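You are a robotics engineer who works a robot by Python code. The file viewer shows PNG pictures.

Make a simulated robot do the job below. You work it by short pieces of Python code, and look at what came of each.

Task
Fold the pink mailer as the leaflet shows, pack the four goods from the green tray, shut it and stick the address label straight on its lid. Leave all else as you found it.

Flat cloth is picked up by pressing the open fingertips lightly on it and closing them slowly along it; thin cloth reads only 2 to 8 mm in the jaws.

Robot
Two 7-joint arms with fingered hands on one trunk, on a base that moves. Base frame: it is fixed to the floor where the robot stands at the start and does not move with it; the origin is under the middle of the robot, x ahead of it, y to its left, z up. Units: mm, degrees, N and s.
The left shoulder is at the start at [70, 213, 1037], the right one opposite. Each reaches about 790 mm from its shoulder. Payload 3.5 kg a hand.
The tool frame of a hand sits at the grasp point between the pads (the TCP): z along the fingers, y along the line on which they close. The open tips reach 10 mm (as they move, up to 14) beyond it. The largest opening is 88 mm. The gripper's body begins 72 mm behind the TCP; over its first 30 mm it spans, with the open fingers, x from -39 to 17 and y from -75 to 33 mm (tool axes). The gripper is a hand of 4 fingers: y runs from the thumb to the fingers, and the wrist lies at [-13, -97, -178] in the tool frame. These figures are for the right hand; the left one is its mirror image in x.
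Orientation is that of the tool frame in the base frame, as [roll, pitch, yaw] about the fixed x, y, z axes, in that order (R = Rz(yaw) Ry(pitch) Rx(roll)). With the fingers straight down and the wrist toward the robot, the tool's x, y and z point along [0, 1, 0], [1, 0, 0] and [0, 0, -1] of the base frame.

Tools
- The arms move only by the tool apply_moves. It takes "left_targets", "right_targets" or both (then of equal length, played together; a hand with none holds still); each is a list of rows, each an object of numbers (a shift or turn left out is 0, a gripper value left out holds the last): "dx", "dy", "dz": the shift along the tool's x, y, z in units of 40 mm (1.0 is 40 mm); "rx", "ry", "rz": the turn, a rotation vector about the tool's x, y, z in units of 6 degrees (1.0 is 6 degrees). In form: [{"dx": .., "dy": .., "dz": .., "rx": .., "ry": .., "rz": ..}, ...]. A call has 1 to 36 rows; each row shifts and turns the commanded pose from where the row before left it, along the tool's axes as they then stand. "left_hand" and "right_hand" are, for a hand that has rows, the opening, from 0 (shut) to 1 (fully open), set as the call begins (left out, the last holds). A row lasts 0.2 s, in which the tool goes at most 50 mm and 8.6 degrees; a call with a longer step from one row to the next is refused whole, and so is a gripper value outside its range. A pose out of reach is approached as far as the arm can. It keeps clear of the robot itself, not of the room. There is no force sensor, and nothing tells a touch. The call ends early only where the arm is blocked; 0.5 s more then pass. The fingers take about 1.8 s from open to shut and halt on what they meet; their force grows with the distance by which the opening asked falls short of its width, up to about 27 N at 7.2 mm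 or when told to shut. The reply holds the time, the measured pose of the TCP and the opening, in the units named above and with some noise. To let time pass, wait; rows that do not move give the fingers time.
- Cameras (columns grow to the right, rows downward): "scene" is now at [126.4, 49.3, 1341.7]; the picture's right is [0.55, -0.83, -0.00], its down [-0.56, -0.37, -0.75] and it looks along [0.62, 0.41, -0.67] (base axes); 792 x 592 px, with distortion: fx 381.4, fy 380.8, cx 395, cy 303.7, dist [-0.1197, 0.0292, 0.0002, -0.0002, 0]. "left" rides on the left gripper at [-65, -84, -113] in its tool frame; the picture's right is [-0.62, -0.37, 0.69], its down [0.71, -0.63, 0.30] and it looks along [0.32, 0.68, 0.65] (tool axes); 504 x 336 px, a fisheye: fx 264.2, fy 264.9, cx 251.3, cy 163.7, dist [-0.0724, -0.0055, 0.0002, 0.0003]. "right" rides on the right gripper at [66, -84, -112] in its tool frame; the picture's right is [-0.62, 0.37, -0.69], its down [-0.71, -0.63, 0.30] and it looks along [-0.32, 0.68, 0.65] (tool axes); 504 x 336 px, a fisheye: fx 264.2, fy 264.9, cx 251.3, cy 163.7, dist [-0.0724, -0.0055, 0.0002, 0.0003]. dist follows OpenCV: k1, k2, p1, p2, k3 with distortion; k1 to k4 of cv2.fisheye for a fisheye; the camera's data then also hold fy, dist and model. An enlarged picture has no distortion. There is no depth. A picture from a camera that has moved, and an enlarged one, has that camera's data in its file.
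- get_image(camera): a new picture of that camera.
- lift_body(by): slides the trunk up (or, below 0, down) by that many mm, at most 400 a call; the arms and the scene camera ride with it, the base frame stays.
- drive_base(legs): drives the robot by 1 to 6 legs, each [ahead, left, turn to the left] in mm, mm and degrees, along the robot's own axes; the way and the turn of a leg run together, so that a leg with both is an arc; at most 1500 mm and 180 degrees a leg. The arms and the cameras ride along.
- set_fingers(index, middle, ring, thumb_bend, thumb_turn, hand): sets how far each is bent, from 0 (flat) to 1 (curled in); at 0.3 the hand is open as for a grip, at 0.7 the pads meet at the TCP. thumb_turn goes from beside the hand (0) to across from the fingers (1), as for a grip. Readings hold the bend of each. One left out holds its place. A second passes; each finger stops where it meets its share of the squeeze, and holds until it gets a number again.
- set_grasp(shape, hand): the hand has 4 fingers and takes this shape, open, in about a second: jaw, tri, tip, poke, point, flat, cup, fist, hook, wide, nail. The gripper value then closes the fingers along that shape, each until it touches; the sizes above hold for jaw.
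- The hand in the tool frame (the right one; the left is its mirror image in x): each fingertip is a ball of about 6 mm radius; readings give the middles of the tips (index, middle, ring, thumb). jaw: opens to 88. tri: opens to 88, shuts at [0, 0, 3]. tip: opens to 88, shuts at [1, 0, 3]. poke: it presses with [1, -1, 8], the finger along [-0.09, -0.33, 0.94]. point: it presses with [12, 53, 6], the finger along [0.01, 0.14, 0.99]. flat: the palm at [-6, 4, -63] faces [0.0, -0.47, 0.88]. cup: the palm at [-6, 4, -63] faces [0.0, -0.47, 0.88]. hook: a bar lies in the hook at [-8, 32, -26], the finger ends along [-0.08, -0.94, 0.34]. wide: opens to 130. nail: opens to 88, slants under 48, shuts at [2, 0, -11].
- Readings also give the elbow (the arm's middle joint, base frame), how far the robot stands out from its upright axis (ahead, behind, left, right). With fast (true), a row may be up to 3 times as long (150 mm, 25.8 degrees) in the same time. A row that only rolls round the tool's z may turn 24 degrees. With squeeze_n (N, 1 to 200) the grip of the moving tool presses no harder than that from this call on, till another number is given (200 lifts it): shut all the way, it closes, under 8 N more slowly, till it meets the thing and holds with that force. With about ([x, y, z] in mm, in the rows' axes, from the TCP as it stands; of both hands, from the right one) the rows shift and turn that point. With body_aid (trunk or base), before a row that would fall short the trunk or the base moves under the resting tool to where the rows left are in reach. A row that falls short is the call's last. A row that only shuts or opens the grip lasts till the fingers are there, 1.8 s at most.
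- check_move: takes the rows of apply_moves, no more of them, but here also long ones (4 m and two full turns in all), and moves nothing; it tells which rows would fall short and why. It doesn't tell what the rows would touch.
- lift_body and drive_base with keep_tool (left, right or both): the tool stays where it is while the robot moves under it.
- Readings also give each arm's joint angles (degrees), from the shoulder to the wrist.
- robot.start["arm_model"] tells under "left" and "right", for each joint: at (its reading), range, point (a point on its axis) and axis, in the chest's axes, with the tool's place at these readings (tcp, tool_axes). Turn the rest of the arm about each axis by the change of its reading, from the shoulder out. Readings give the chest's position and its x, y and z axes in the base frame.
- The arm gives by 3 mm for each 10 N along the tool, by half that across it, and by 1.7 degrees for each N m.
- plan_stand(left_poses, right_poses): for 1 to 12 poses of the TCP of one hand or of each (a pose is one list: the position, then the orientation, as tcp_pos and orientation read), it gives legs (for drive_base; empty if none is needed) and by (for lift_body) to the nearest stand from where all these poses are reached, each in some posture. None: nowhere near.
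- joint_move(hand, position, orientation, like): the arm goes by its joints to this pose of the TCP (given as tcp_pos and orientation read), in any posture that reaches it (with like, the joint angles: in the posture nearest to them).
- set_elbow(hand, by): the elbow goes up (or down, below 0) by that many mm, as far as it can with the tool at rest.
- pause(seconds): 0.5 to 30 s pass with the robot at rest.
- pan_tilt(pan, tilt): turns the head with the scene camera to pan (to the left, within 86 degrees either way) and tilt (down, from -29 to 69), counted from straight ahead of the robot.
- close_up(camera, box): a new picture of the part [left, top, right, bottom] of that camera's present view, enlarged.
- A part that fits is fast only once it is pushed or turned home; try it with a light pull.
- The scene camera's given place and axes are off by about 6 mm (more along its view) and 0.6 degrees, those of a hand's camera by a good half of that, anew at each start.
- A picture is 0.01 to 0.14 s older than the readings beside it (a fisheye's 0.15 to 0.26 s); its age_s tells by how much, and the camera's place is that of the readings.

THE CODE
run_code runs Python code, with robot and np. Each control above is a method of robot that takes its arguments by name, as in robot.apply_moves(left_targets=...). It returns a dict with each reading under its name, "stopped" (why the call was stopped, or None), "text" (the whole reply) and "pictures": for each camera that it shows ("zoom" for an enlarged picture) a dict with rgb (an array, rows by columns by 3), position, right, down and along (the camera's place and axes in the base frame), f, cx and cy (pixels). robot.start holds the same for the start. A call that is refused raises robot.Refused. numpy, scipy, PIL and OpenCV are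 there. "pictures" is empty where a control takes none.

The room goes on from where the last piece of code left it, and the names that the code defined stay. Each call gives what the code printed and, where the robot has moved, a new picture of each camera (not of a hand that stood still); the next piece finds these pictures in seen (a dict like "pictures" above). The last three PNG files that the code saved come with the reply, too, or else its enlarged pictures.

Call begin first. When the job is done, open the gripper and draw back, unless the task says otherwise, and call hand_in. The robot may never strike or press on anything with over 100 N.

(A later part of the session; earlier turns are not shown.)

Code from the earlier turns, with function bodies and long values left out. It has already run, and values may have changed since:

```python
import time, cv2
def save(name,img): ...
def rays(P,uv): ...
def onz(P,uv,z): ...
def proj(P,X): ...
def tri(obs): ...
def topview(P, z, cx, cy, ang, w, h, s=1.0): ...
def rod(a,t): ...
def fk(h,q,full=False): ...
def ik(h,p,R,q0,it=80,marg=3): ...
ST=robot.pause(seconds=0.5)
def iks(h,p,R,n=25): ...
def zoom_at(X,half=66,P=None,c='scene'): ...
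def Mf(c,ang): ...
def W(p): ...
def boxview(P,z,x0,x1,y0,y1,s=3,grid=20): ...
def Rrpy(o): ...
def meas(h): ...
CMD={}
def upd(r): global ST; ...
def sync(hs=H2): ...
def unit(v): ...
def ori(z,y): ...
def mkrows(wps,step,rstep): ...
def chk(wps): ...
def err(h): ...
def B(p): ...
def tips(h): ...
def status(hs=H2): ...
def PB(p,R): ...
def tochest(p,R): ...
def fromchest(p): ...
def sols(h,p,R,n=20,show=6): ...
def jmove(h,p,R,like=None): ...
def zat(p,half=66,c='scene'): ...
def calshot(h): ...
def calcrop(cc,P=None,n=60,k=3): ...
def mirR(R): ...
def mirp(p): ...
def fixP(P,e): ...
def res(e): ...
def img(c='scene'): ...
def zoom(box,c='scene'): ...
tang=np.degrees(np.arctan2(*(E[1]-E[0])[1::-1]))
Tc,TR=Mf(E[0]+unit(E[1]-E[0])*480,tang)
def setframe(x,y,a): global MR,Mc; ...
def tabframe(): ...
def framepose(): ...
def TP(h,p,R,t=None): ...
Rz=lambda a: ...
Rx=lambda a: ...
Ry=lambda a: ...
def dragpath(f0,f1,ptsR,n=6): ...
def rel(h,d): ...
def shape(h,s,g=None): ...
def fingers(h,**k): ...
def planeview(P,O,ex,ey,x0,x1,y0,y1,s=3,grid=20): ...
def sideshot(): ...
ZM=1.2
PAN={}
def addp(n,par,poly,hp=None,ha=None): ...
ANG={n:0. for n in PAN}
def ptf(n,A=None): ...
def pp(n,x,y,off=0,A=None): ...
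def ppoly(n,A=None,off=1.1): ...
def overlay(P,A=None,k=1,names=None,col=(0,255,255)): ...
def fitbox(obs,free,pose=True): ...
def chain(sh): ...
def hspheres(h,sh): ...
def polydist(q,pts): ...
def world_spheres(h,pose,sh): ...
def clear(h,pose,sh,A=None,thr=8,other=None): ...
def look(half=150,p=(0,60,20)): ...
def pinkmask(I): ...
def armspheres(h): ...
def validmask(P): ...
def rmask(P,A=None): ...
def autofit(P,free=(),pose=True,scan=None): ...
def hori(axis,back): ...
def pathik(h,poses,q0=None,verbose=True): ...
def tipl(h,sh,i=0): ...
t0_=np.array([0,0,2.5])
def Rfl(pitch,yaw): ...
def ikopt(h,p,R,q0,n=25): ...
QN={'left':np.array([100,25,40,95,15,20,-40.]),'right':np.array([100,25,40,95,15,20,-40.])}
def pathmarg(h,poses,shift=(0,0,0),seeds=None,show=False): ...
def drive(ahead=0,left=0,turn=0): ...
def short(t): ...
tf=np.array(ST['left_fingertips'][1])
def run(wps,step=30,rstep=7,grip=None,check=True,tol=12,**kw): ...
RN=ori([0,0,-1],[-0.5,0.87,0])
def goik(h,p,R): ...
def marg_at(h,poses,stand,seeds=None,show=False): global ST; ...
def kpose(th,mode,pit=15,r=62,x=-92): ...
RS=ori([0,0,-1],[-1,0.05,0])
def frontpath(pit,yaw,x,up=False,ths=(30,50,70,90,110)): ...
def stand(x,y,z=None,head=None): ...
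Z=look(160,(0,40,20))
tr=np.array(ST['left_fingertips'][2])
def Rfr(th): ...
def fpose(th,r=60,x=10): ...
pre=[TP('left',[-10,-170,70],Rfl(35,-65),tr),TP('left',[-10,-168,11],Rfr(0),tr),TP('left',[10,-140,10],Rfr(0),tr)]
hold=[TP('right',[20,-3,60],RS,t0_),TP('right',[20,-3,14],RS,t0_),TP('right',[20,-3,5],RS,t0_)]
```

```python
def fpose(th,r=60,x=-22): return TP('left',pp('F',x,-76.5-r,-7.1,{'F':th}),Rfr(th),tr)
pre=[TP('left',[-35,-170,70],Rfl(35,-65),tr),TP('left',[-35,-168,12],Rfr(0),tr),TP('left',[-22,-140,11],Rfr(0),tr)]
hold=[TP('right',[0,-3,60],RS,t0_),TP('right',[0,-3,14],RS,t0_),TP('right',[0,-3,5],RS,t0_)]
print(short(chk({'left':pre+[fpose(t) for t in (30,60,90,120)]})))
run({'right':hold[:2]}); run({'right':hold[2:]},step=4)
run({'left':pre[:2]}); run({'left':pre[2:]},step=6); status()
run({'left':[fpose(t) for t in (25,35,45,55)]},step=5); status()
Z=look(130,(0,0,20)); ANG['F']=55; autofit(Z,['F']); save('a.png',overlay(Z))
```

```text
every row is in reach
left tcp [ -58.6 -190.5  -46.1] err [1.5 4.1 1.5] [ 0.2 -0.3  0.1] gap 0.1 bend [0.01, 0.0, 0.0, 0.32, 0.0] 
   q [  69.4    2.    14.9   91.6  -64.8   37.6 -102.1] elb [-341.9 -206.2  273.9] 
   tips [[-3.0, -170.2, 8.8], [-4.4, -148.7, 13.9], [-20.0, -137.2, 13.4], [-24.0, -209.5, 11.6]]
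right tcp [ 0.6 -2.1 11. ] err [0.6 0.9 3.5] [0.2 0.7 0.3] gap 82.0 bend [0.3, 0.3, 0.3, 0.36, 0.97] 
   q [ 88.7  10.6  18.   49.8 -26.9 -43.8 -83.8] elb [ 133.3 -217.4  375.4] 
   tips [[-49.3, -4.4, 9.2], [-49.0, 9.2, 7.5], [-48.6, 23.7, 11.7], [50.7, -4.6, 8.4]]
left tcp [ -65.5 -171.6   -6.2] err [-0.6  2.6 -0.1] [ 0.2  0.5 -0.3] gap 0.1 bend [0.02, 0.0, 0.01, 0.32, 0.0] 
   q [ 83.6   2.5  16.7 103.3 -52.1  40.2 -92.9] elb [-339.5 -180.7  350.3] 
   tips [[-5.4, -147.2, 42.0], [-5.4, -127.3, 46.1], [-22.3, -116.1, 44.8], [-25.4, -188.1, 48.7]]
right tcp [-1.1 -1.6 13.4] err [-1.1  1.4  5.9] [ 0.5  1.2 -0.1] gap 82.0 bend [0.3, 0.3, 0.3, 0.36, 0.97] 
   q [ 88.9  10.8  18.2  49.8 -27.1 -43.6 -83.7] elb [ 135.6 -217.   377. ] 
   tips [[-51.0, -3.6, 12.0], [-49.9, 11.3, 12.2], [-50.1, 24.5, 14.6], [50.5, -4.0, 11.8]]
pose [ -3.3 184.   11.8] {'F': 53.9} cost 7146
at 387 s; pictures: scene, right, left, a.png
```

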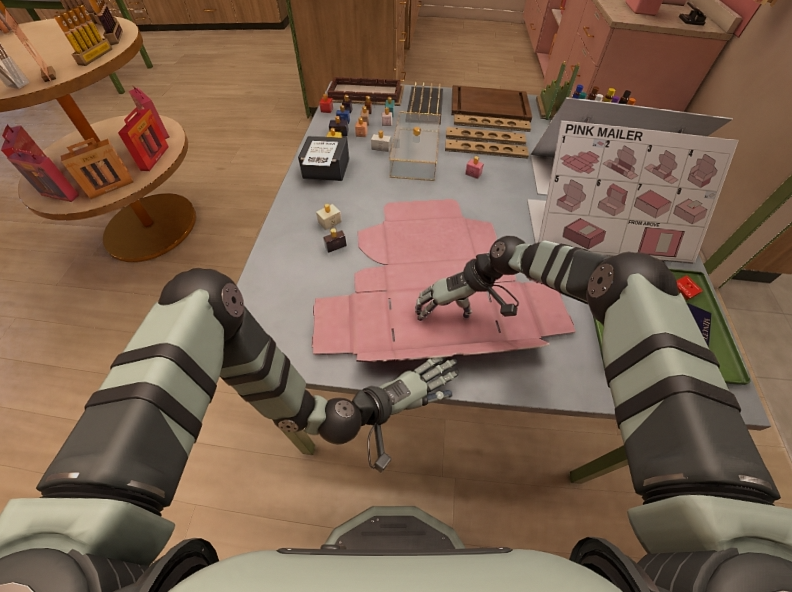

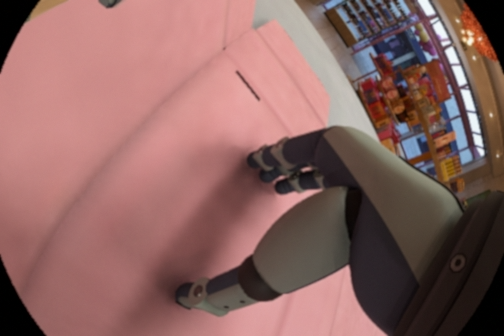

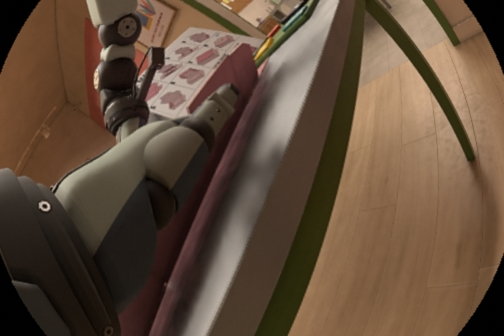

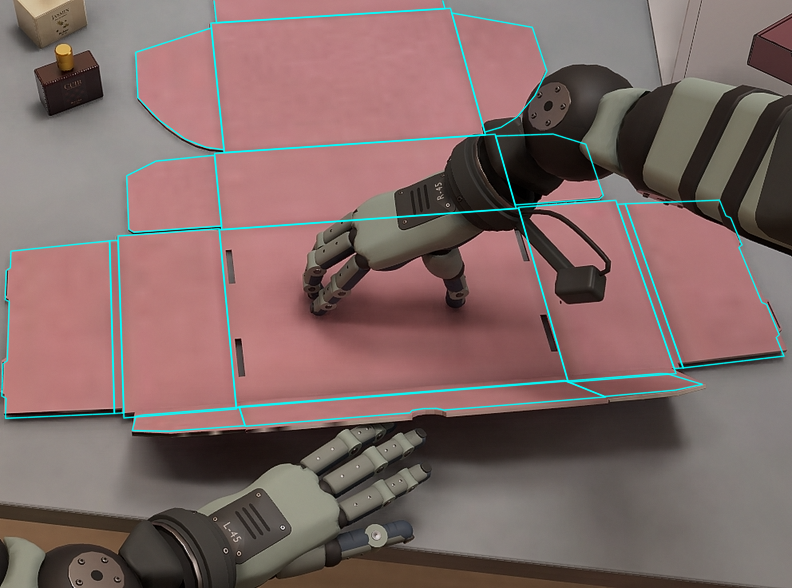

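```python
setframe(-3,182,11.5)
def fpose(th,r=65,x=-22): return TP('left',pp('F',x,-76.5-r,-7.1,{'F':th}),Rfr(th),tr)
run({'left':[fpose(t) for t in (62,70,80,90,97)]},step=5); status()
Z=look(130,(0,0,20)); ANG['F']=95; autofit(Z,['F']); save('a.png',overlay(Z))
run({'left':[fpose(t) for t in (85,70,55,40)]},step=7); status(['right'])
Z=look(130,(0,0,20)); ANG['F']=70; autofit(Z,['F']); save('b.png',overlay(Z))
```

```text
left tcp [ -69.2 -132.2   22.1] err [0.3 3.6 0.3] [ 0.2  0.  -0.3] gap 0.1 bend [0.03, 0.0, 0.0, 0.32, 0.0] 
   q [ 96.    2.7  20.1 105.2 -33.7  35.4 -75.2] elb [-339.5 -174.6  413.1] 
   tips [[-6.1, -106.4, 62.1], [-5.0, -85.3, 66.4], [-20.3, -71.6, 72.8], [-24.5, -145.7, 74.1]]
right tcp [-1.  -2.6 11.1] err [-0.7  1.9  3.6] [ 0.2  0.7 -0.2] gap 87.9 bend [0.3, 0.31, 0.3, 0.33, 0.97] 
   q [ 88.9  10.7  18.   49.9 -26.9 -43.4 -83.7] elb [ 131.5 -220.9  376.4] 
   tips [[-50.9, -4.3, 9.3], [-48.8, 9.5, 7.7], [-49.9, 23.7, 11.8], [49.4, -5.4, 9.7]]
pose [ -2.5 193.   14.5] {'F': 92.0} cost 4677
right tcp [ -3.1 -14.4  10.4] err [0.7 0.6 2.9] [ 0.2  0.6 -0.1] gap 87.9 bend [0.3, 0.3, 0.3, 0.3, 0.97] 
   q [ 88.9  10.6  17.9  50.  -26.8 -43.5 -83.7] elb [ 116.6 -238.   376.4] 
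   tips [[-53.0, -13.6, 8.5], [-52.1, 0.2, 8.0], [-50.6, 14.4, 11.0], [47.1, -19.7, 9.1]]
pose [ -3.  192.7  14.3] {'F': 58.0} cost 12145
at 395 s; pictures: scene, right, left, a.png, b.png
```

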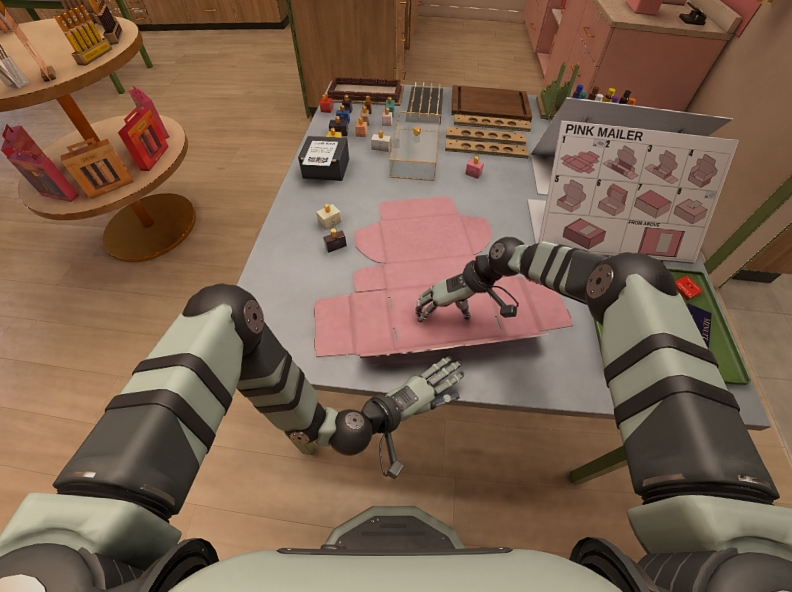

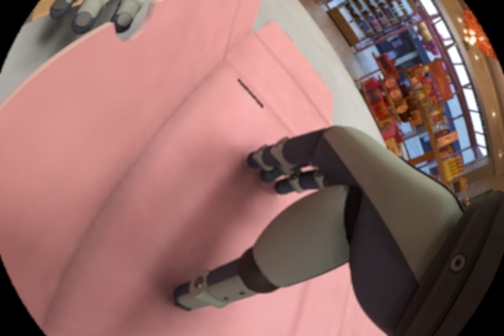

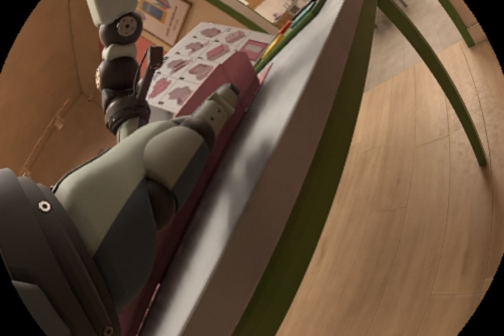

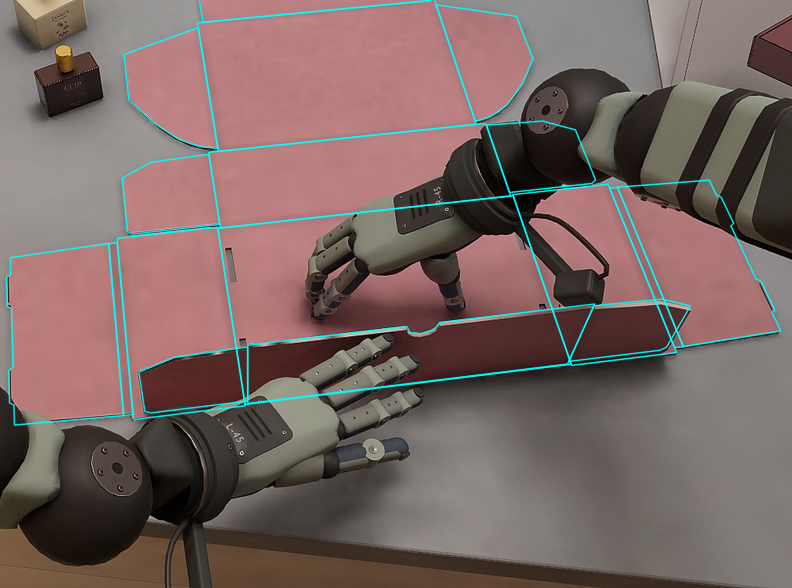

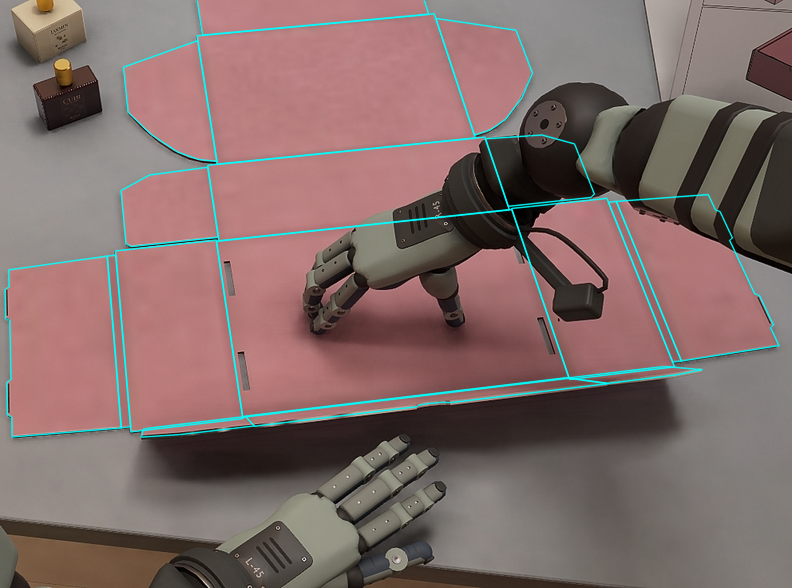

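```python
hold=[TP('right',[0,22,25],RS,t0_),TP('right',[0,22,12],RS,t0_),TP('right',[0,22,3],RS,t0_)]
def Rfr(th): return Rfl(22+max(th-17,0)*0.12,-60)
for th in (90,110,125,140): print(th,clear('left',fpose(th),'flat',{'F':th},other=('right',hold[-1],'open')),clear('right',hold[-1],'open',{'F':th},thr=15))
print(short(chk({'right':hold})),short(chk({'left':[fpose(t) for t in (60,90,120,140)]})))
run({'right':[rel('right',[0,0,18])]+hold[:2]}); run({'right':hold[2:]},step=4)
run({'left':[fpose(t) for t in (55,70,85,100,112,124,133)]},step=5); status()
Z=look(130,(0,0,20)); ANG['F']=130; autofit(Z,['F']); save('a.png',overlay(Z))
run({'left':[fpose(t) for t in (120,105,90,75,62)]},step=7)
Z=look(130,(0,0,20)); ANG['F']=85; autofit(Z,['F']); save('b.png',overlay(Z))
```

```text
90 {'F': ('ringtip', 1.2)} {'base': ('midtip', -5.8), 'table': ('midtip', -3.5)}
110 {'F': ('ringtip', 1.4)} {'base': ('midtip', -5.8), 'table': ('midtip', -3.5)}
125 {'F': ('ringtip', 1.4)} {'base': ('midtip', -5.8), 'table': ('midtip', -3.5)}
140 {'F': ('ringtip', 1.4)} {'base': ('midtip', -5.8), 'table': ('midtip', -3.5)}
right hand would fall short: row 3 (row 3: the arm is stretched; short by 6.0 mm and 0.0 degrees; the last pose is in reach with the trunk moved by -50.0 mm; with body_aid the robot looks for a place from which the rows are in reach) every row is in reach
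Traceback (most recent call last):
  File "code46", line 6, in <module>
    run({'right':[rel('right',[0,0,18])]+hold[:2]}); run({'right':hold[2:]},step=4)
                                                     ~~~^^^^^^^^^^^^^^^^^^^^^^^^^^^
  File "code35", line 8, in run
    if 'fall short' in t: raise RuntimeError('precheck: '+short(t))
                          ^^^^^^^^^^^^^^^^^^^^^^^^^^^^^^^^^^^^^^^^^
RuntimeError: precheck: right hand would fall short: row 1 (row 1: the arm is stretched; short by 5.0 mm and 0.0 degrees; the last pose is in reach with the trunk moved by -50.0 mm; with body_aid the robot looks for a place from which the rows are in reach)
at 397 s; pictures: scene, right
```

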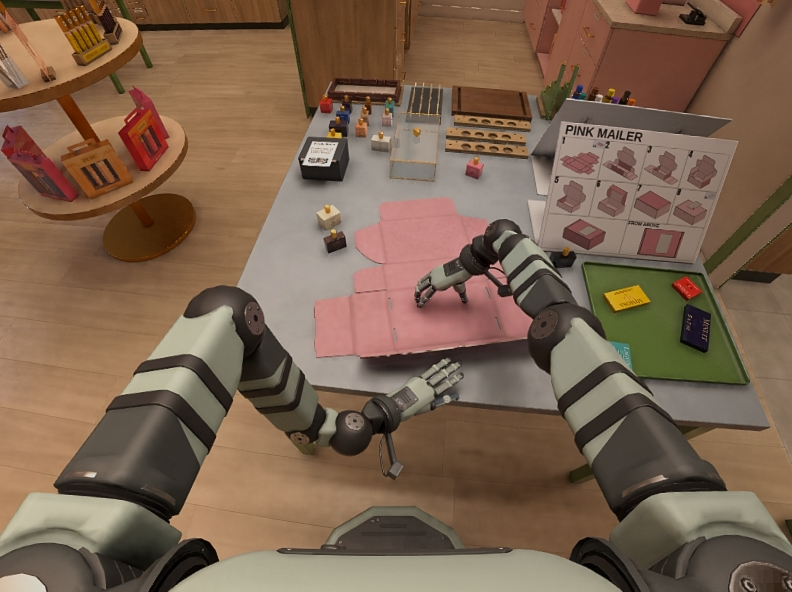

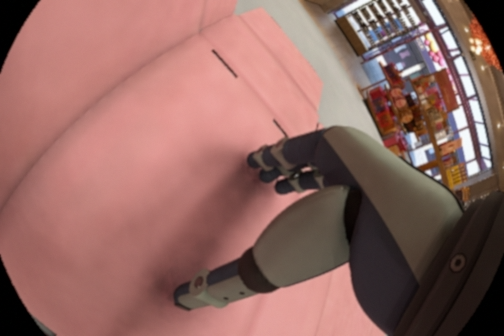

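```python
run({'right':[rel('right',[0,-15,20])]})
upd(robot.drive_base(legs=[[45,0,0]],keep_tool='both')); upd(robot.pause(seconds=0.7)); status(); sync()
print(short(chk({'right':hold})),short(chk({'left':[fpose(t) for t in (60,90,120,140)]})))
run({'right':hold[:2]}); run({'right':hold[2:]},step=4)
run({'left':[fpose(t) for t in (55,70,85,100,112,124,133)]},step=5); status()
Z=look(135,(0,0,20)); ANG['F']=130; autofit(Z,['F']); save('a.png',overlay(Z))
run({'left':[fpose(t) for t in (120,105,90,75,62)]},step=7)
Z=look(135,(0,0,20)); ANG['F']=85; autofit(Z,['F']); save('b.png',overlay(Z))
```

```text
left tcp [ -62.8 -183.7  -16.8] err [-1.   3.7  0.6] [ 0.2  0.1 -0.3] gap 0.1 bend [0.02, 0.0, 0.0, 0.32, 0.0] 
   q [  74.7   -2.8   13.9  104.5  -68.3   50.  -106.5] elb [-323.2 -147.4  302.9] 
   tips [[-5.6, -161.3, 34.5], [-5.1, -140.3, 38.7], [-21.6, -128.3, 38.4], [-25.0, -201.1, 39.3]]
right tcp [ 2.8  7.2 35.1] err [2.8 0.2 0.6] [-0.1  0.1 -0.1] gap 88.0 bend [0.3, 0.3, 0.3, 0.3, 0.97] 
   q [ 97.4   9.6  10.   62.1 -32.8 -38.8 -82. ] elb [ 125.  -190.6  416.2] 
   tips [[-47.1, 5.2, 32.8], [-46.8, 19.0, 32.3], [-46.2, 33.3, 35.1], [53.3, 4.7, 34.2]]
every row is in reach every row is in reach
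left tcp [-68.6 -98.7  14.9] err [ 2.1 -0.5  3.7] [ 0.5 -0.3 -0.1] gap 0.1 bend [0.02, 0.0, 0.0, 0.32, 0.0] 
   q [ 95.5   0.1  20.8 104.9 -29.5  39.5 -69.9] elb [-331.4 -126.3  409.6] 
   tips [[-4.5, -72.4, 54.9], [-3.5, -51.0, 57.2], [-19.6, -38.8, 61.1], [-22.6, -111.5, 65.9]]
right tcp [-3.8 24.9 10.4] err [-3.8  2.9  4.9] [ 0.6  1.  -0.4] gap 82.3 bend [0.3, 0.3, 0.3, 0.36, 0.97] 
   q [ 88.6   9.   14.2  49.  -32.6 -43.3 -81.2] elb [ 118.8 -192.6  374.4] 
   tips [[-53.7, 23.1, 8.8], [-53.4, 37.0, 8.5], [-52.6, 51.2, 11.5], [46.6, 22.2, 8.7]]
pose [ -4.  196.7  15. ] {'F': 121.0} cost 3336
pose [ -4.5 197.2  15. ] {'F': 70.8} cost 6006
at 414 s; pictures: scene, right, left, a.png, b.png
```

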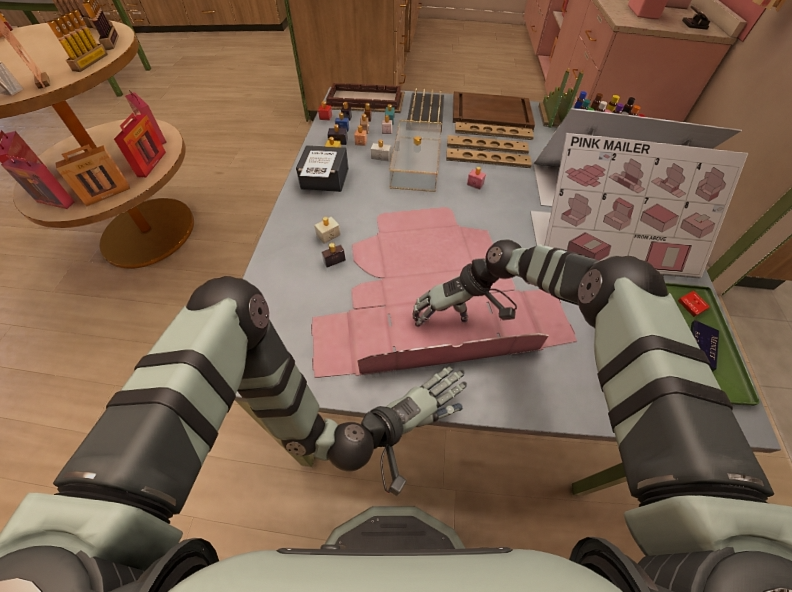

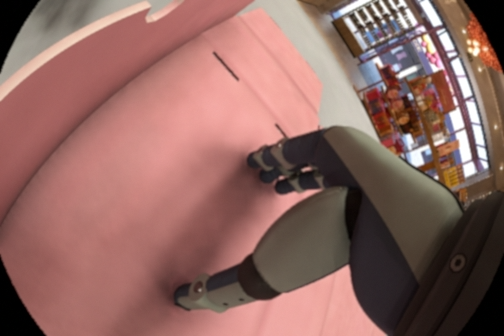

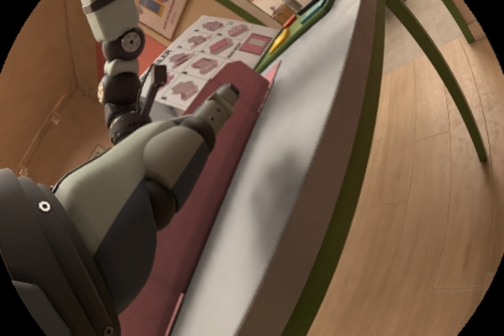

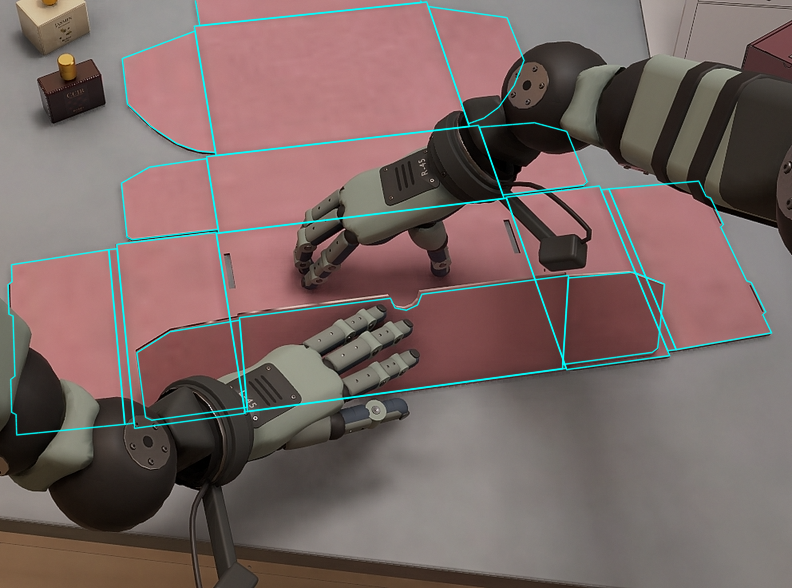

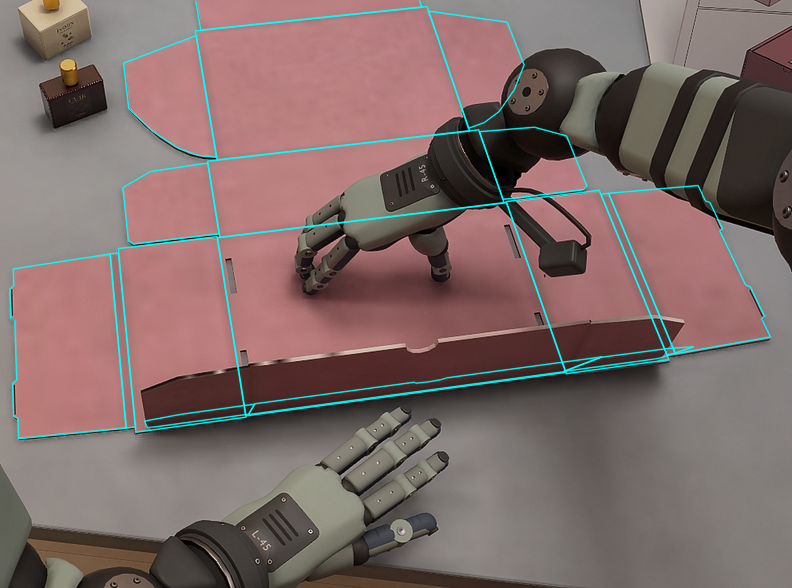

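```python
def edgesamples():
    E={}
    for n,d in PAN.items():
        q=d['poly']; pts=[]
        for a,b in zip(q,np.roll(q,-1,0)):
            L=np.linalg.norm(b-a); k=max(1,int(L/4))
            for t in (np.arange(k)+0.5)/k: pts.append(a+(b-a)*t)
        pts=np.array(pts); keep=np.ones(len(pts),bool); hinge=np.zeros(len(pts),bool)
        for m,e in PAN.items():
            if e['par']==n or d['par']==m: hinge|=polydist(e['poly'],pts)<0.3
        E[n]=(np.c_[pts,np.full(len(pts),ZM)],hinge)
    return E
ES=edgesamples()
def kids(n): return [n]+[k for m in PAN if PAN[m]['par']==n for k in kids(m)]
def visible(X,cam,TF,own):
    vis=np.ones(len(X),bool)
    for m,(R,t) in TF.items():
        if m==own: continue
        L=(X-t)@R; c_=(cam-t)@R; dz=c_[2]-L[:,2]; s=(ZM-L[:,2])/np.where(np.abs(dz)<1e-6,1e-6,dz)
        ok=(s*np.linalg.norm(c_-L,axis=1)>4)&(s<1)
        if ok.any():
            hit=L[ok,:2]+(c_[:2]-L[ok,:2])*s[ok,None]; ins=polydist(PAN[m]['poly'],hit)==0; i=np.where(ok)[0][ins]; vis[i]=False
    return vis
def emap(P,sig):
    key='E%g'%sig
    if key not in P:
        I=np.log(cv2.GaussianBlur(P['rgb'].astype(np.float32),(0,0),0.8)+12)
        g=np.sqrt(sum(cv2.Sobel(I[...,c_],cv2.CV_32F,a,1-a)**2 for c_ in (0,1) for a in (0,1)))/8
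        P[key]=cv2.GaussianBlur(np.minimum(g,0.07)/0.07,(0,0),sig)
        if 'valid' not in P: P['valid']=validmask(P)
        near=cv2.dilate(pinkmask(P['rgb']).astype(np.uint8),np.ones((5,5),np.uint8))>0
        P[key]=P[key]*near*np.where(P['valid'],1,0.4)
    return P[key]
def escore(Ps,A,names,sig,vis=None):
    TF={n:ptf(n,A) for n in PAN}; tot=0; V={}
    for j,P in enumerate(Ps):
        E=emap(P,sig); cam=B(P['position'])
        for n in names:
            R,t=TF[n]; X=ES[n][0]@R.T+t
            v=vis[j,n] if vis is not None else visible(X,cam,TF,n); V[j,n]=v
            uv=proj(P,W(X)).astype(np.float32)
            val=cv2.remap(E.astype(np.float32),uv[None,:,0],uv[None,:,1],cv2.INTER_LINEAR,borderValue=0.15)[0]
            tot+=((val-0.15)*v*np.where(ES[n][1],0.4,1)).sum()
    return tot,V
def efit(Ps,free=(),pose=True,rng_=25,prng=6):
    Ps=Ps if isinstance(Ps,list) else [Ps]; free=list(free)
    def posefit(sig,steps):
        x=np.array(framepose()); _,V=escore(Ps,{},list(PAN),sig); best=escore(Ps,{},list(PAN),sig,V)[0]
        for sc in steps:
            for rep in range(6):
                imp=False
                for i in range(3):
                    for sg in (1,-1):
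                        y=x.copy(); y[i]+=sg*sc*[1,1,0.3][i]; setframe(*y); s=escore(Ps,{},list(PAN),sig,V)[0]
                        if s>best: x,best,imp=y,s,True
                if not imp: break
        setframe(*x)
    if pose: posefit(3,[prng,prng/2,1.5,0.7])
    for n in free:
        nm=[k for k in kids(n) if k==n or k not in free]
        c_=ANG[n]+np.arange(-rng_,rng_+0.1,1.5); s=[escore(Ps,{n:a},nm,1.5)[0] for a in c_]; ANG[n]=float(c_[np.argmax(s)])
    for it in range(2):
        if pose: posefit(1.2,[1,0.4])
        for n in free:
            c_=ANG[n]+np.arange(-2,2.1,0.5); s=[escore(Ps,{n:a},kids(n),1.2)[0] for a in c_]; ANG[n]=float(c_[np.argmax(s)])
    print('pose',np.array(framepose()),{n:round(ANG[n],1) for n in free})
def overlay(P,A=None,k=1,names=None,col=(0,255,255)):
    I=cv2.resize(np.ascontiguousarray(P['rgb']),None,fx=k,fy=k,interpolation=cv2.INTER_CUBIC); TF={n:ptf(n,A) for n in PAN}; cam=B(P['position'])
    for n in (names or PAN):
        R,t=TF[n]; X=ES[n][0]@R.T+t; v=visible(X,cam,TF,n); uv=(proj(P,W(X[v]))+0.5)*k-0.5
        for u_,v_ in uv:
            if abs(u_)<4000 and abs(v_)<4000: cv2.circle(I,(int(round(u_*16)),int(round(v_*16))),14,col,-1,cv2.LINE_AA,4)
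    return I
t0=time.time(); ANG['F']=80; efit(Z,['F']); print(time.time()-t0); save('a.png',overlay(Z,k=1.5))
```

```text
pose [ -4.6 197.2  14.9] {'F': 67.0}
1.7856605052947998
at 414 s; pictures: a.png
```

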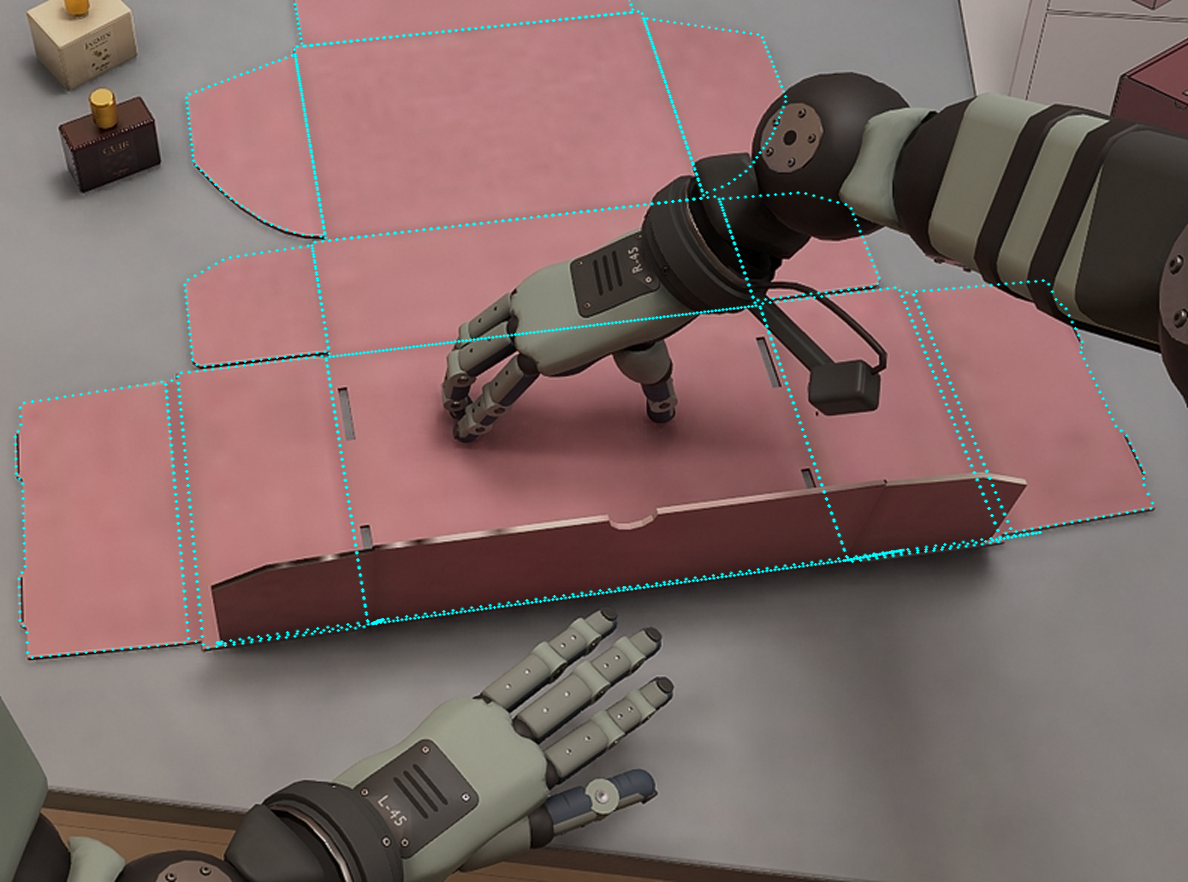

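```python
def escore(Ps,A,names,sig,vis=None):
    TF={n:ptf(n,A) for n in PAN}; tot=0; V={}
    for j,P in enumerate(Ps):
        E=emap(P,sig); cam=B(P['position']); UV=[]; Wt=[]
        for n in PAN:
            R,t=TF[n]; X=ES[n][0]@R.T+t
            if vis is not None: v=vis[j,n]
            elif n in names or True: v=visible(X,cam,TF,n)
            V[j,n]=v; uv=proj(P,W(X)); seg=np.minimum(np.linalg.norm(uv-np.roll(uv,1,0),axis=1),30)
            UV.append(uv[v]); Wt.append(np.c_[seg[v],np.where(ES[n][1][v],0.5,1)])
        uv=np.concatenate(UV).astype(np.float32); w=np.concatenate(Wt)
        val=cv2.remap(E.astype(np.float32),uv[None,:,0],uv[None,:,1],cv2.INTER_LINEAR,borderValue=0.2)[0]
        tr_=cKDTree(uv); rad=7.; M=tr_.sparse_distance_matrix(tr_,rad,output_type='ndarray')
        dens=np.bincount(M['i'],weights=w[M['j'],0]*(1-M['v']/rad),minlength=len(uv))/rad
        tot+=((val-0.2)*w[:,0]*w[:,1]/np.maximum(dens,1)).sum()
    return tot,V
from scipy.spatial import cKDTree
t0=time.time(); ANG['F']=80; efit(Z,['F']); print(time.time()-t0); save('a.png',overlay(Z,k=1.5))
```

```text
pose [ -4.7 196.9  14.8] {'F': 90.0}
4.32858419418335
at 414 s; pictures: a.png
```

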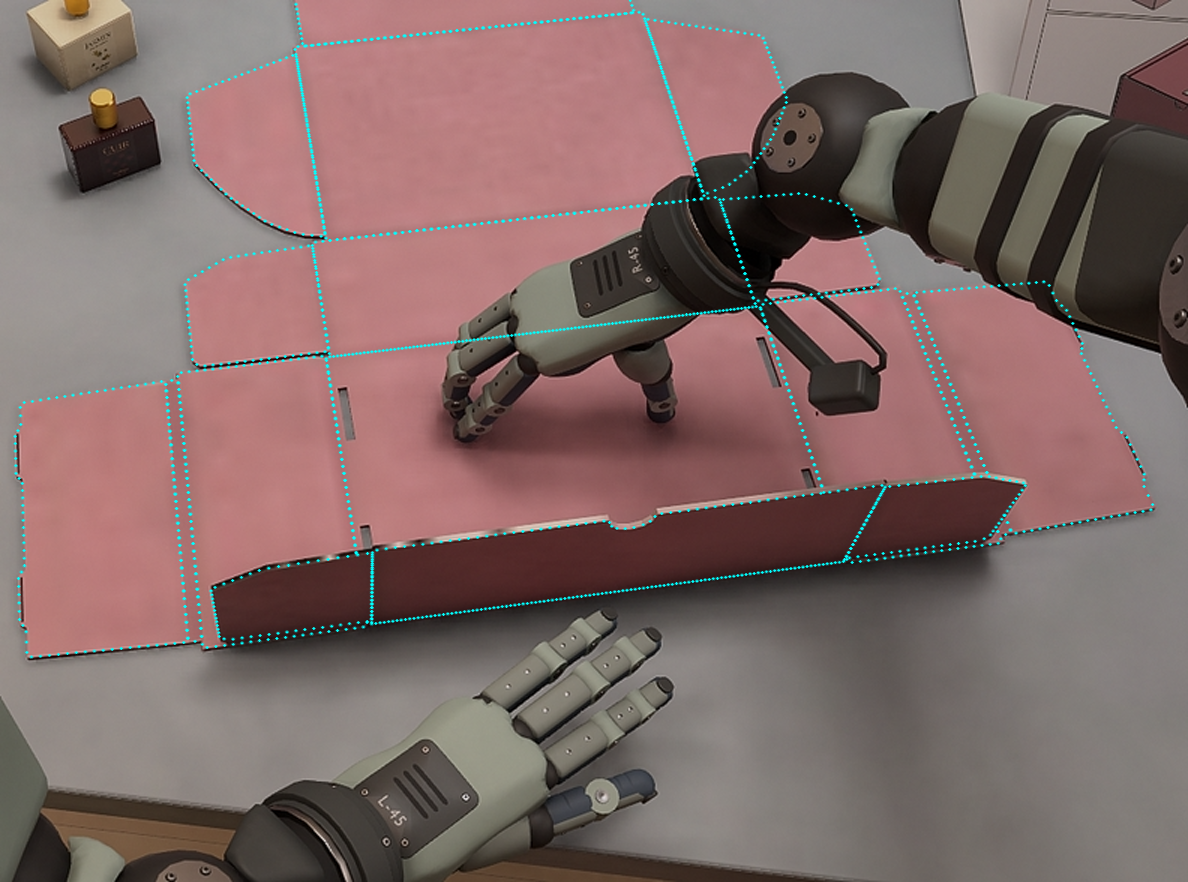

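```python
run({'right':[rel('right',[10,0,110])]}); run({'left':[rel('left',[-60,-10,70])]})
F0=framepose()
RD=ori([0,0,-1],[0,1,0])
pinch0=PB([-80,-76.5,56],RD)
setframe(12,152,15)
pinch1=PB([-80,-76.5,115],RD)
RH=ori([0,0,-1],[-0.1,1,0]); hold=TP('right',[-45,-22,3.5],RH,t0_)
tfl=tipl('left','flat',1)
def Rk(th):
    psi=np.interp(th,[12,60],[-2,-24]); return Rx(th if th>12 else 0)@Ry(psi)@hori([1,0,0],[0,0,-1])
def Rk(th):
    psi=np.interp(th,[12,60],[-2,-24]); return Rx(max(th-12,0)*min(1.1,1+th/1200))@Ry(psi)@hori([1,0,0],[0,0,-1])
def kpose(th,r=64,x=-85): return TP('left',pp('K',x,76.5+r,-7.1,{'K':th}),Rk(th),tfl)
ins=[TP('left',[-215,140,60],Rk(0),tfl),TP('left',[-215,140,9],Rk(0),tfl),TP('left',[-85,140,9],Rk(0),tfl)]
for p in ins: print(clear('left',p,'flat',{'K':20}))
for th in (14,25,35,45,60,90,110,124): print(th,clear('left',kpose(th),'flat',{'K':th},other=('right',hold,0.8)),clear('right',hold,0.8,{'K':th},thr=10))
for st in [(0,-270,350,10),(0,-250,380,10),(40,-260,350,12),(-30,-280,350,5)]:
    print(st,marg_at('right',[pinch0,pinch1,hold],st),marg_at('left',ins+[kpose(t) for t in (45,90,124)],st))
setframe(*F0)
```

```text
{}
{'table': ('midtip', 3.0)}
{'K': ('ring2', -4.3), 'Lid': ('idx2', 5.4), 'EKL': ('ring1', -8.0), 'WL': ('th2', -5.2), 'table': ('midtip', 3.0)}
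14 {'K': ('ringtip', -7.3), 'Lid': ('idx2', -4.2), 'EKL': ('mid1', -7.6), 'WL': ('thtip', -6.9), 'table': ('midtip', 3.8)} {'base': ('midtip', -5.3), 'F': ('th2', 5.3), 'table': ('midtip', -3.0)}
25 {'K': ('ring2', -6.4), 'Lid': ('idx2', -2.4), 'EKL': ('ring1', -7.9), 'WL': ('th2', -8.1), 'table': ('wrist', 1.6)} {'base': ('midtip', -5.3), 'F': ('th2', 5.3), 'table': ('midtip', -3.0)}
35 {'K': ('ringtip', -5.0), 'Lid': ('idxtip', -1.9), 'EKL': ('palm', -11.6), 'WL': ('th2', -4.6), 'table': ('wrist', -7.9)} {'base': ('midtip', -5.3), 'F': ('th2', 5.3), 'table': ('midtip', -3.0)}
45 {'K': ('ringtip', -4.2), 'Lid': ('idxtip', -1.4), 'EKL': ('palm', -7.4), 'WL': ('th2', -0.0), 'table': ('wrist', -15.2)} {'base': ('midtip', -5.3), 'F': ('th2', 5.3), 'table': ('midtip', -3.0)}
60 {'K': ('ringtip', -2.9), 'Lid': ('idxtip', -0.7), 'EKL': ('ring2', 2.5), 'WL': ('idxtip', 3.3), 'table': ('wrist', -18.8)} {'base': ('midtip', -5.3), 'F': ('th2', 5.3), 'table': ('midtip', -3.0)}
90 {'K': ('ringtip', -1.8), 'Lid': ('idxtip', -1.9), 'EKL': ('palm', 3.3), 'WL': ('idx2', 2.2)} {'base': ('midtip', -5.3), 'F': ('th2', 5.3), 'table': ('midtip', -3.0)}
110 {'K': ('ringtip', -0.8), 'Lid': ('idxtip', -3.0), 'EKL': ('palm', 4.0), 'WL': ('idx2', 1.2)} {'base': ('midtip', -5.3), 'F': ('th2', 5.3), 'table': ('midtip', -3.0)}
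124 {'K': ('ringtip', -0.1), 'Lid': ('idxtip', -3.7), 'EKL': ('palm', 4.5), 'WL': ('thtip', 0.3)} {'base': ('midtip', -5.3), 'F': ('th2', 5.3), 'table': ('midtip', -3.0)}
(0, -270, 350, 10) 4 33
(0, -250, 380, 10) 4 31
(40, -260, 350, 12) 8 26
(-30, -280, 350, 5) 4 38
at 420 s; pictures: scene, right, left
```

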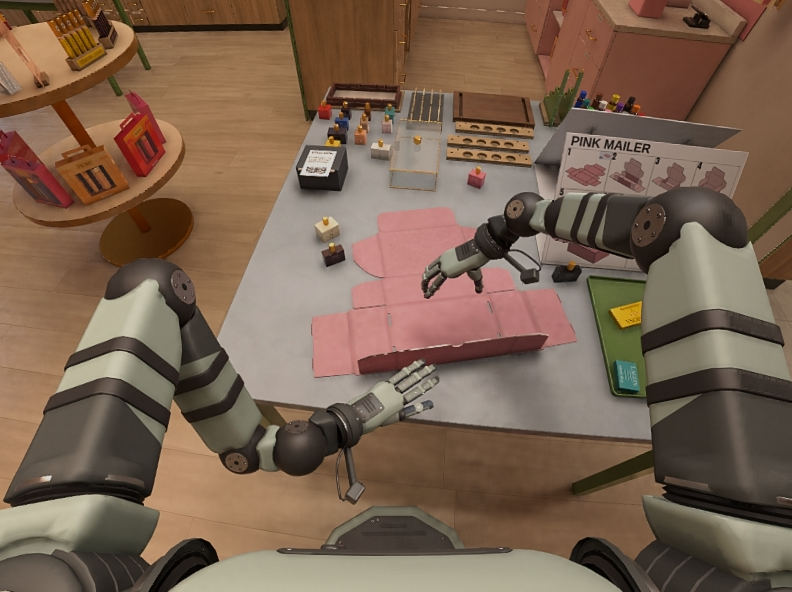

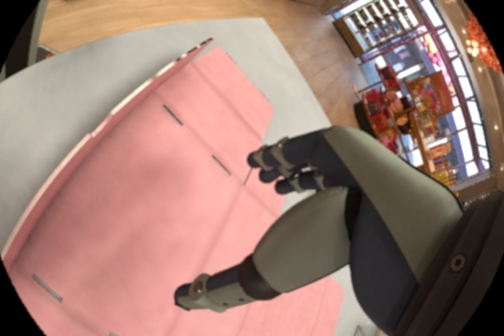

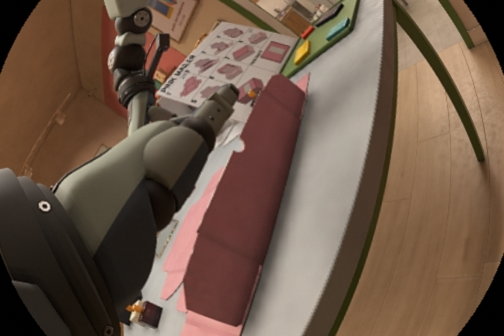

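```python
setframe(12,152,15)
def Rk(th):
    psi=np.interp(th,[22,45,60,90],[-2,-8,-14,-22]); inp=np.interp(th,[20,50,100],[0,-10,-5])
    return Rx(np.interp(th,[10,40,124],[0,40,124]))@Rz(inp)@Ry(psi)@hori([1,0,0],[0,0,-1])
def kpose(th,r=60,x=-88): return TP('left',pp('K',x,76.5+r,-7.1,{'K':th}),Rk(th),tfl)
for th in (15,25,35,45,60,75,90,110,124): print(th,clear('left',kpose(th),'flat',{'K':th},thr=12,other=('right',hold,0.8)))
for st in [(0,-310,330,10),(30,-310,400,10),(60,-290,330,10),(0,-330,280,5)]:
    print(st,marg_at('right',[pinch0,pinch1,hold],st,show=True),marg_at('left',ins+[kpose(t) for t in (45,90,124)],st))
setframe(*F0)
```

```text
15 {'K': ('ring2', -7.5), 'Lid': ('idxtip', -5.1), 'EKL': ('ring2', -7.2), 'WL': ('idx2', -5.5), 'table': ('midtip', 3.9)}
25 {'K': ('ring2', -6.1), 'Lid': ('idxtip', -5.9), 'EKL': ('ring2', -7.7), 'WL': ('idx2', -6.3), 'table': ('ringtip', 10.7)}
35 {'K': ('ring2', -4.1), 'Lid': ('idxtip', -6.4), 'EKL': ('mid1', -7.4), 'WL': ('idx2', -6.6)}
45 {'K': ('idxtip', -3.6), 'Lid': ('idxtip', -6.4), 'EKL': ('ring1', -7.5), 'WL': ('idx2', -6.2)}
60 {'K': ('idxtip', -3.2), 'Lid': ('idxtip', -5.5), 'EKL': ('palm', -9.6), 'WL': ('thtip', -6.8)}
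75 {'K': ('idxtip', -3.0), 'Lid': ('idxtip', -4.9), 'EKL': ('palm', -3.2), 'WL': ('th2', -6.8)}
90 {'K': ('idxtip', -2.7), 'Lid': ('idxtip', -4.3), 'EKL': ('palm', 3.2), 'WL': ('th2', -2.4)}
110 {'K': ('idxtip', -2.8), 'Lid': ('idxtip', -4.3), 'EKL': ('idx2', 3.1), 'WL': ('th2', -2.4)}
124 {'K': ('idxtip', -2.8), 'Lid': ('idxtip', -4.3), 'EKL': ('idx2', 3.1), 'WL': ('th2', -2.4)}
  21 [117.8  -1.7  54.5 121.8  60.7  27.1  25.1] elb [  78.4 -124.3  453. ]
  9 [131.4  -1.6  61.7 135.5  63.7  18.4  37.7] elb [  73.6 -162.5  514.9]
  23 [110.    8.   46.1 121.4  48.4  38.7   5.1] elb [ 132.1 -112.8  412.8]
(0, -310, 330, 10) 9 29
  18 [100.8  -5.3  55.1 108.7  64.3  35.8  19.4] elb [  90.9 -109.   439. ]
  14 [115.   -9.4  58.6 125.   69.4  28.2  38.2] elb [  67.3 -130.1  508.3]
  28 [ 94.7   4.6  47.6 108.   46.7  44.3  -2.6] elb [ 144.3 -106.7  405.4]
(30, -310, 400, 10) 14 -7
  11 [115.  -11.6  60.6 112.5  66.5  22.4  28.4] elb [  89.7 -120.7  437.8]
  11 [129.4 -11.6  68.2 125.8  68.   12.8  40.6] elb [  84.6 -158.   502.3]
  19 [108.2  -4.1  51.7 114.8  56.1  34.3  15.1] elb [ 131.5 -104.   405.3]
(60, -290, 330, 10) 11 10
  22 [123.4  -0.6  59.9 116.3  58.3  18.   14.6] elb [ 101.8 -177.8  430.9]
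  16 [136.3   2.5  66.4 128.4  60.6   9.3  23.8] elb [ 108.8 -221.1  486.7]
  26 [116.1   7.7  52.1 117.6  47.9  28.2  -1.6] elb [ 149.5 -166.7  394.8]
(0, -330, 280, 5) 16 36
at 420 s; pictures: none, as the robot has not moved
```

```python
def inT(f):
    keep=framepose(); tabframe()
    try: return f()
    finally: setframe(*keep)
def park(h,z=170,x=250,y=90):
    s=1 if h=='right' else -1
    ps=inT(lambda:PB([s*x,y,z],RN if s>0 else mirR(RN))); return ps
run({'left':[park('left',170,270,110)],'right':[park('right',170,230,130)]})
upd(robot.lift_body(by=-118,keep_tool='both')); sync(); status()
stand(0,-325,None,6); upd(robot.pan_tilt(pan=0,tilt=52))
Z=look(190,(0,30,20)); efit(Z,['F']); save('a.png',overlay(Z)); F0=framepose()
pin=[PB([-80,-76.5,120],RD),PB([-80,-76.5,56],RD)]
print(short(chk({'right':pin+[pinch1]})))
setframe(12,152,15)
ins=[TP('left',[-235,130,110],Rk(0),tfl),TP('left',[-215,138,9],Rk(0),tfl),TP('left',[-88,138,9],Rk(0),tfl)]
print(short(chk({'left':ins+[kpose(t) for t in (45,90,124)]}))); pathmarg('left',ins,show=True)
setframe(*F0)
```

```text
left tcp [-277.9  -17.2  170.4] err [0. 0. 0.] [0. 0. 0.] gap 0.1 bend [0.01, 0.0, 0.0, 0.32, 0.0] 
   q [158.5   4.1  -7.4 119.5 -24.5  -9.4 -34.8] elb [-386.7 -283.9  553.6] 
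   tips [[-216.9, 31.6, 187.8], [-221.5, 52.5, 186.4], [-239.9, 61.1, 190.3], [-220.4, -7.3, 209.0]]
right tcp [ 210.3 -126.1  171.3] err [0. 0. 0.] [0. 0. 0.] gap 82.2 bend [0.3, 0.3, 0.3, 0.36, 0.97] 
   q [169.3  23.6 -25.7 121.2 -14.9 -16.3 -50.2] elb [ 176.7 -423.6  547.3] 
   tips [[192.9, -79.3, 168.6], [206.0, -75.2, 168.1], [219.8, -71.4, 171.0], [223.6, -174.8, 170.8]]
stand [   0.1 -324.8  292.7] 6.5
pose [ -4.4 197.2  14.9] {'F': 90.0}
every row is in reach
every row is in reach
  42 [ 67.2  56.2 102.4  65.7  10.2 -73.2  67. ] elb [-536.9 -152.7  226.4]
  35 [ 59.8  43.4  98.1  47.2   2.7 -79.7  62.2] elb [-485.6 -131.   178.9]
  52 [ 60.9  34.2  95.3  54.8  -2.6 -62.9  65.9] elb [-442.7 -112.6  169.2]
at 435 s; pictures: scene, right, left, a.png
```

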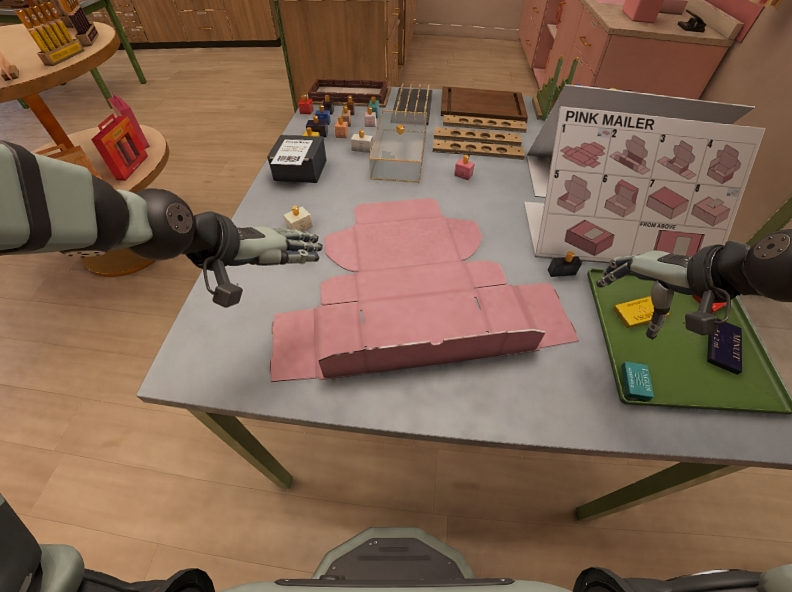

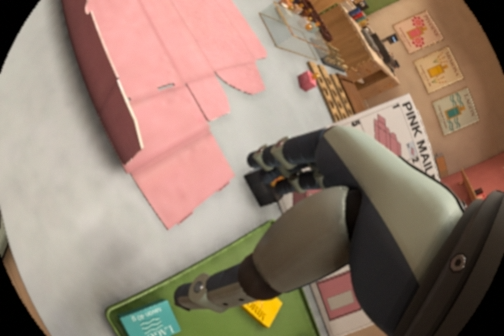

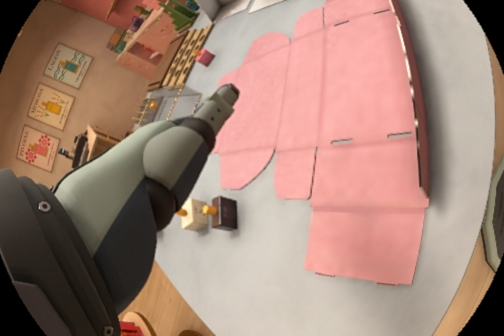

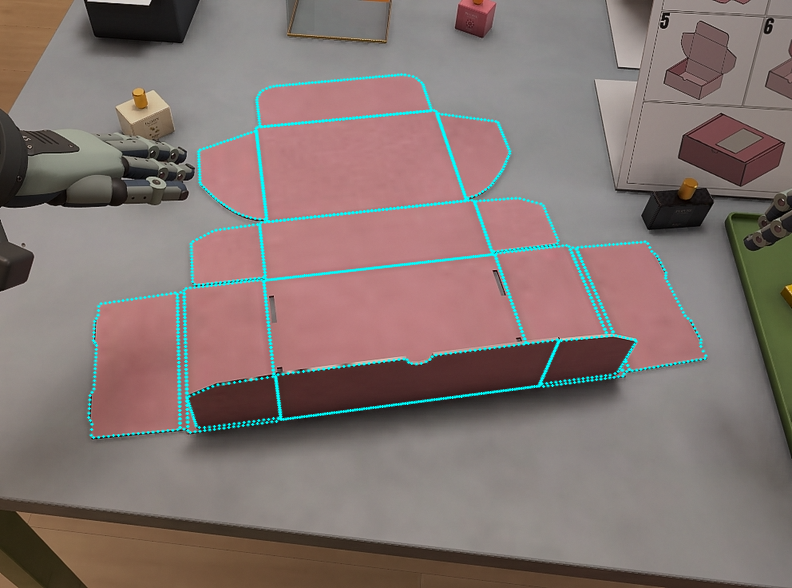

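```python
setframe(12,152,15); lready=TP('left',[-235,110,170],Rk(0),tfl); setframe(*F0)
run({'left':[lready]}); 
run({'right':[PB([-80,-76.5,130],RD)]},grip={'right':0.45}); run({'right':[PB([-80,-76.5,56],RD)]},step=15)
run({'right':[CMD['right']]},grip={'right':0},squeeze_n=18); status()
run({'right':[PB([-80,-74,80],Rx(-3)@RD)]},step=6)
Z=look(190,(0,30,20)); save('a.png',overlay(Z))
```

```text
left tcp [-275.8   70.9  248.2] err [-1.2  0.5 -1. ] [-0.   0.1 -0.1] gap 0.1 bend [0.01, 0.0, 0.0, 0.32, 0.0] 
   q [ 77.8  64.3  91.6  79.   -7.  -67.3  85.4] elb [-563.5 -224.1  260.3] 
   tips [[-240.6, 79.9, 176.9], [-232.2, 62.0, 168.7], [-239.4, 42.8, 171.6], [-276.1, 104.7, 187.0]]
right tcp [-78.7 -75.   56.6] err [1.3 1.5 0.6] [-0.3 -0.2  0. ] gap 0.0 bend [0.71, 0.71, 0.71, 0.67, 1.0] 
   q [137.8 -11.7  42.9 121.   36.6  15.4  24.1] elb [  38.  -252.2  491.8] 
   tips [[-83.5, -72.7, 53.8], [-69.8, -71.7, 53.6], [-55.1, -73.2, 55.9], [-78.4, -85.3, 54.8]]
at 452 s; pictures: scene, right, left, a.png
```

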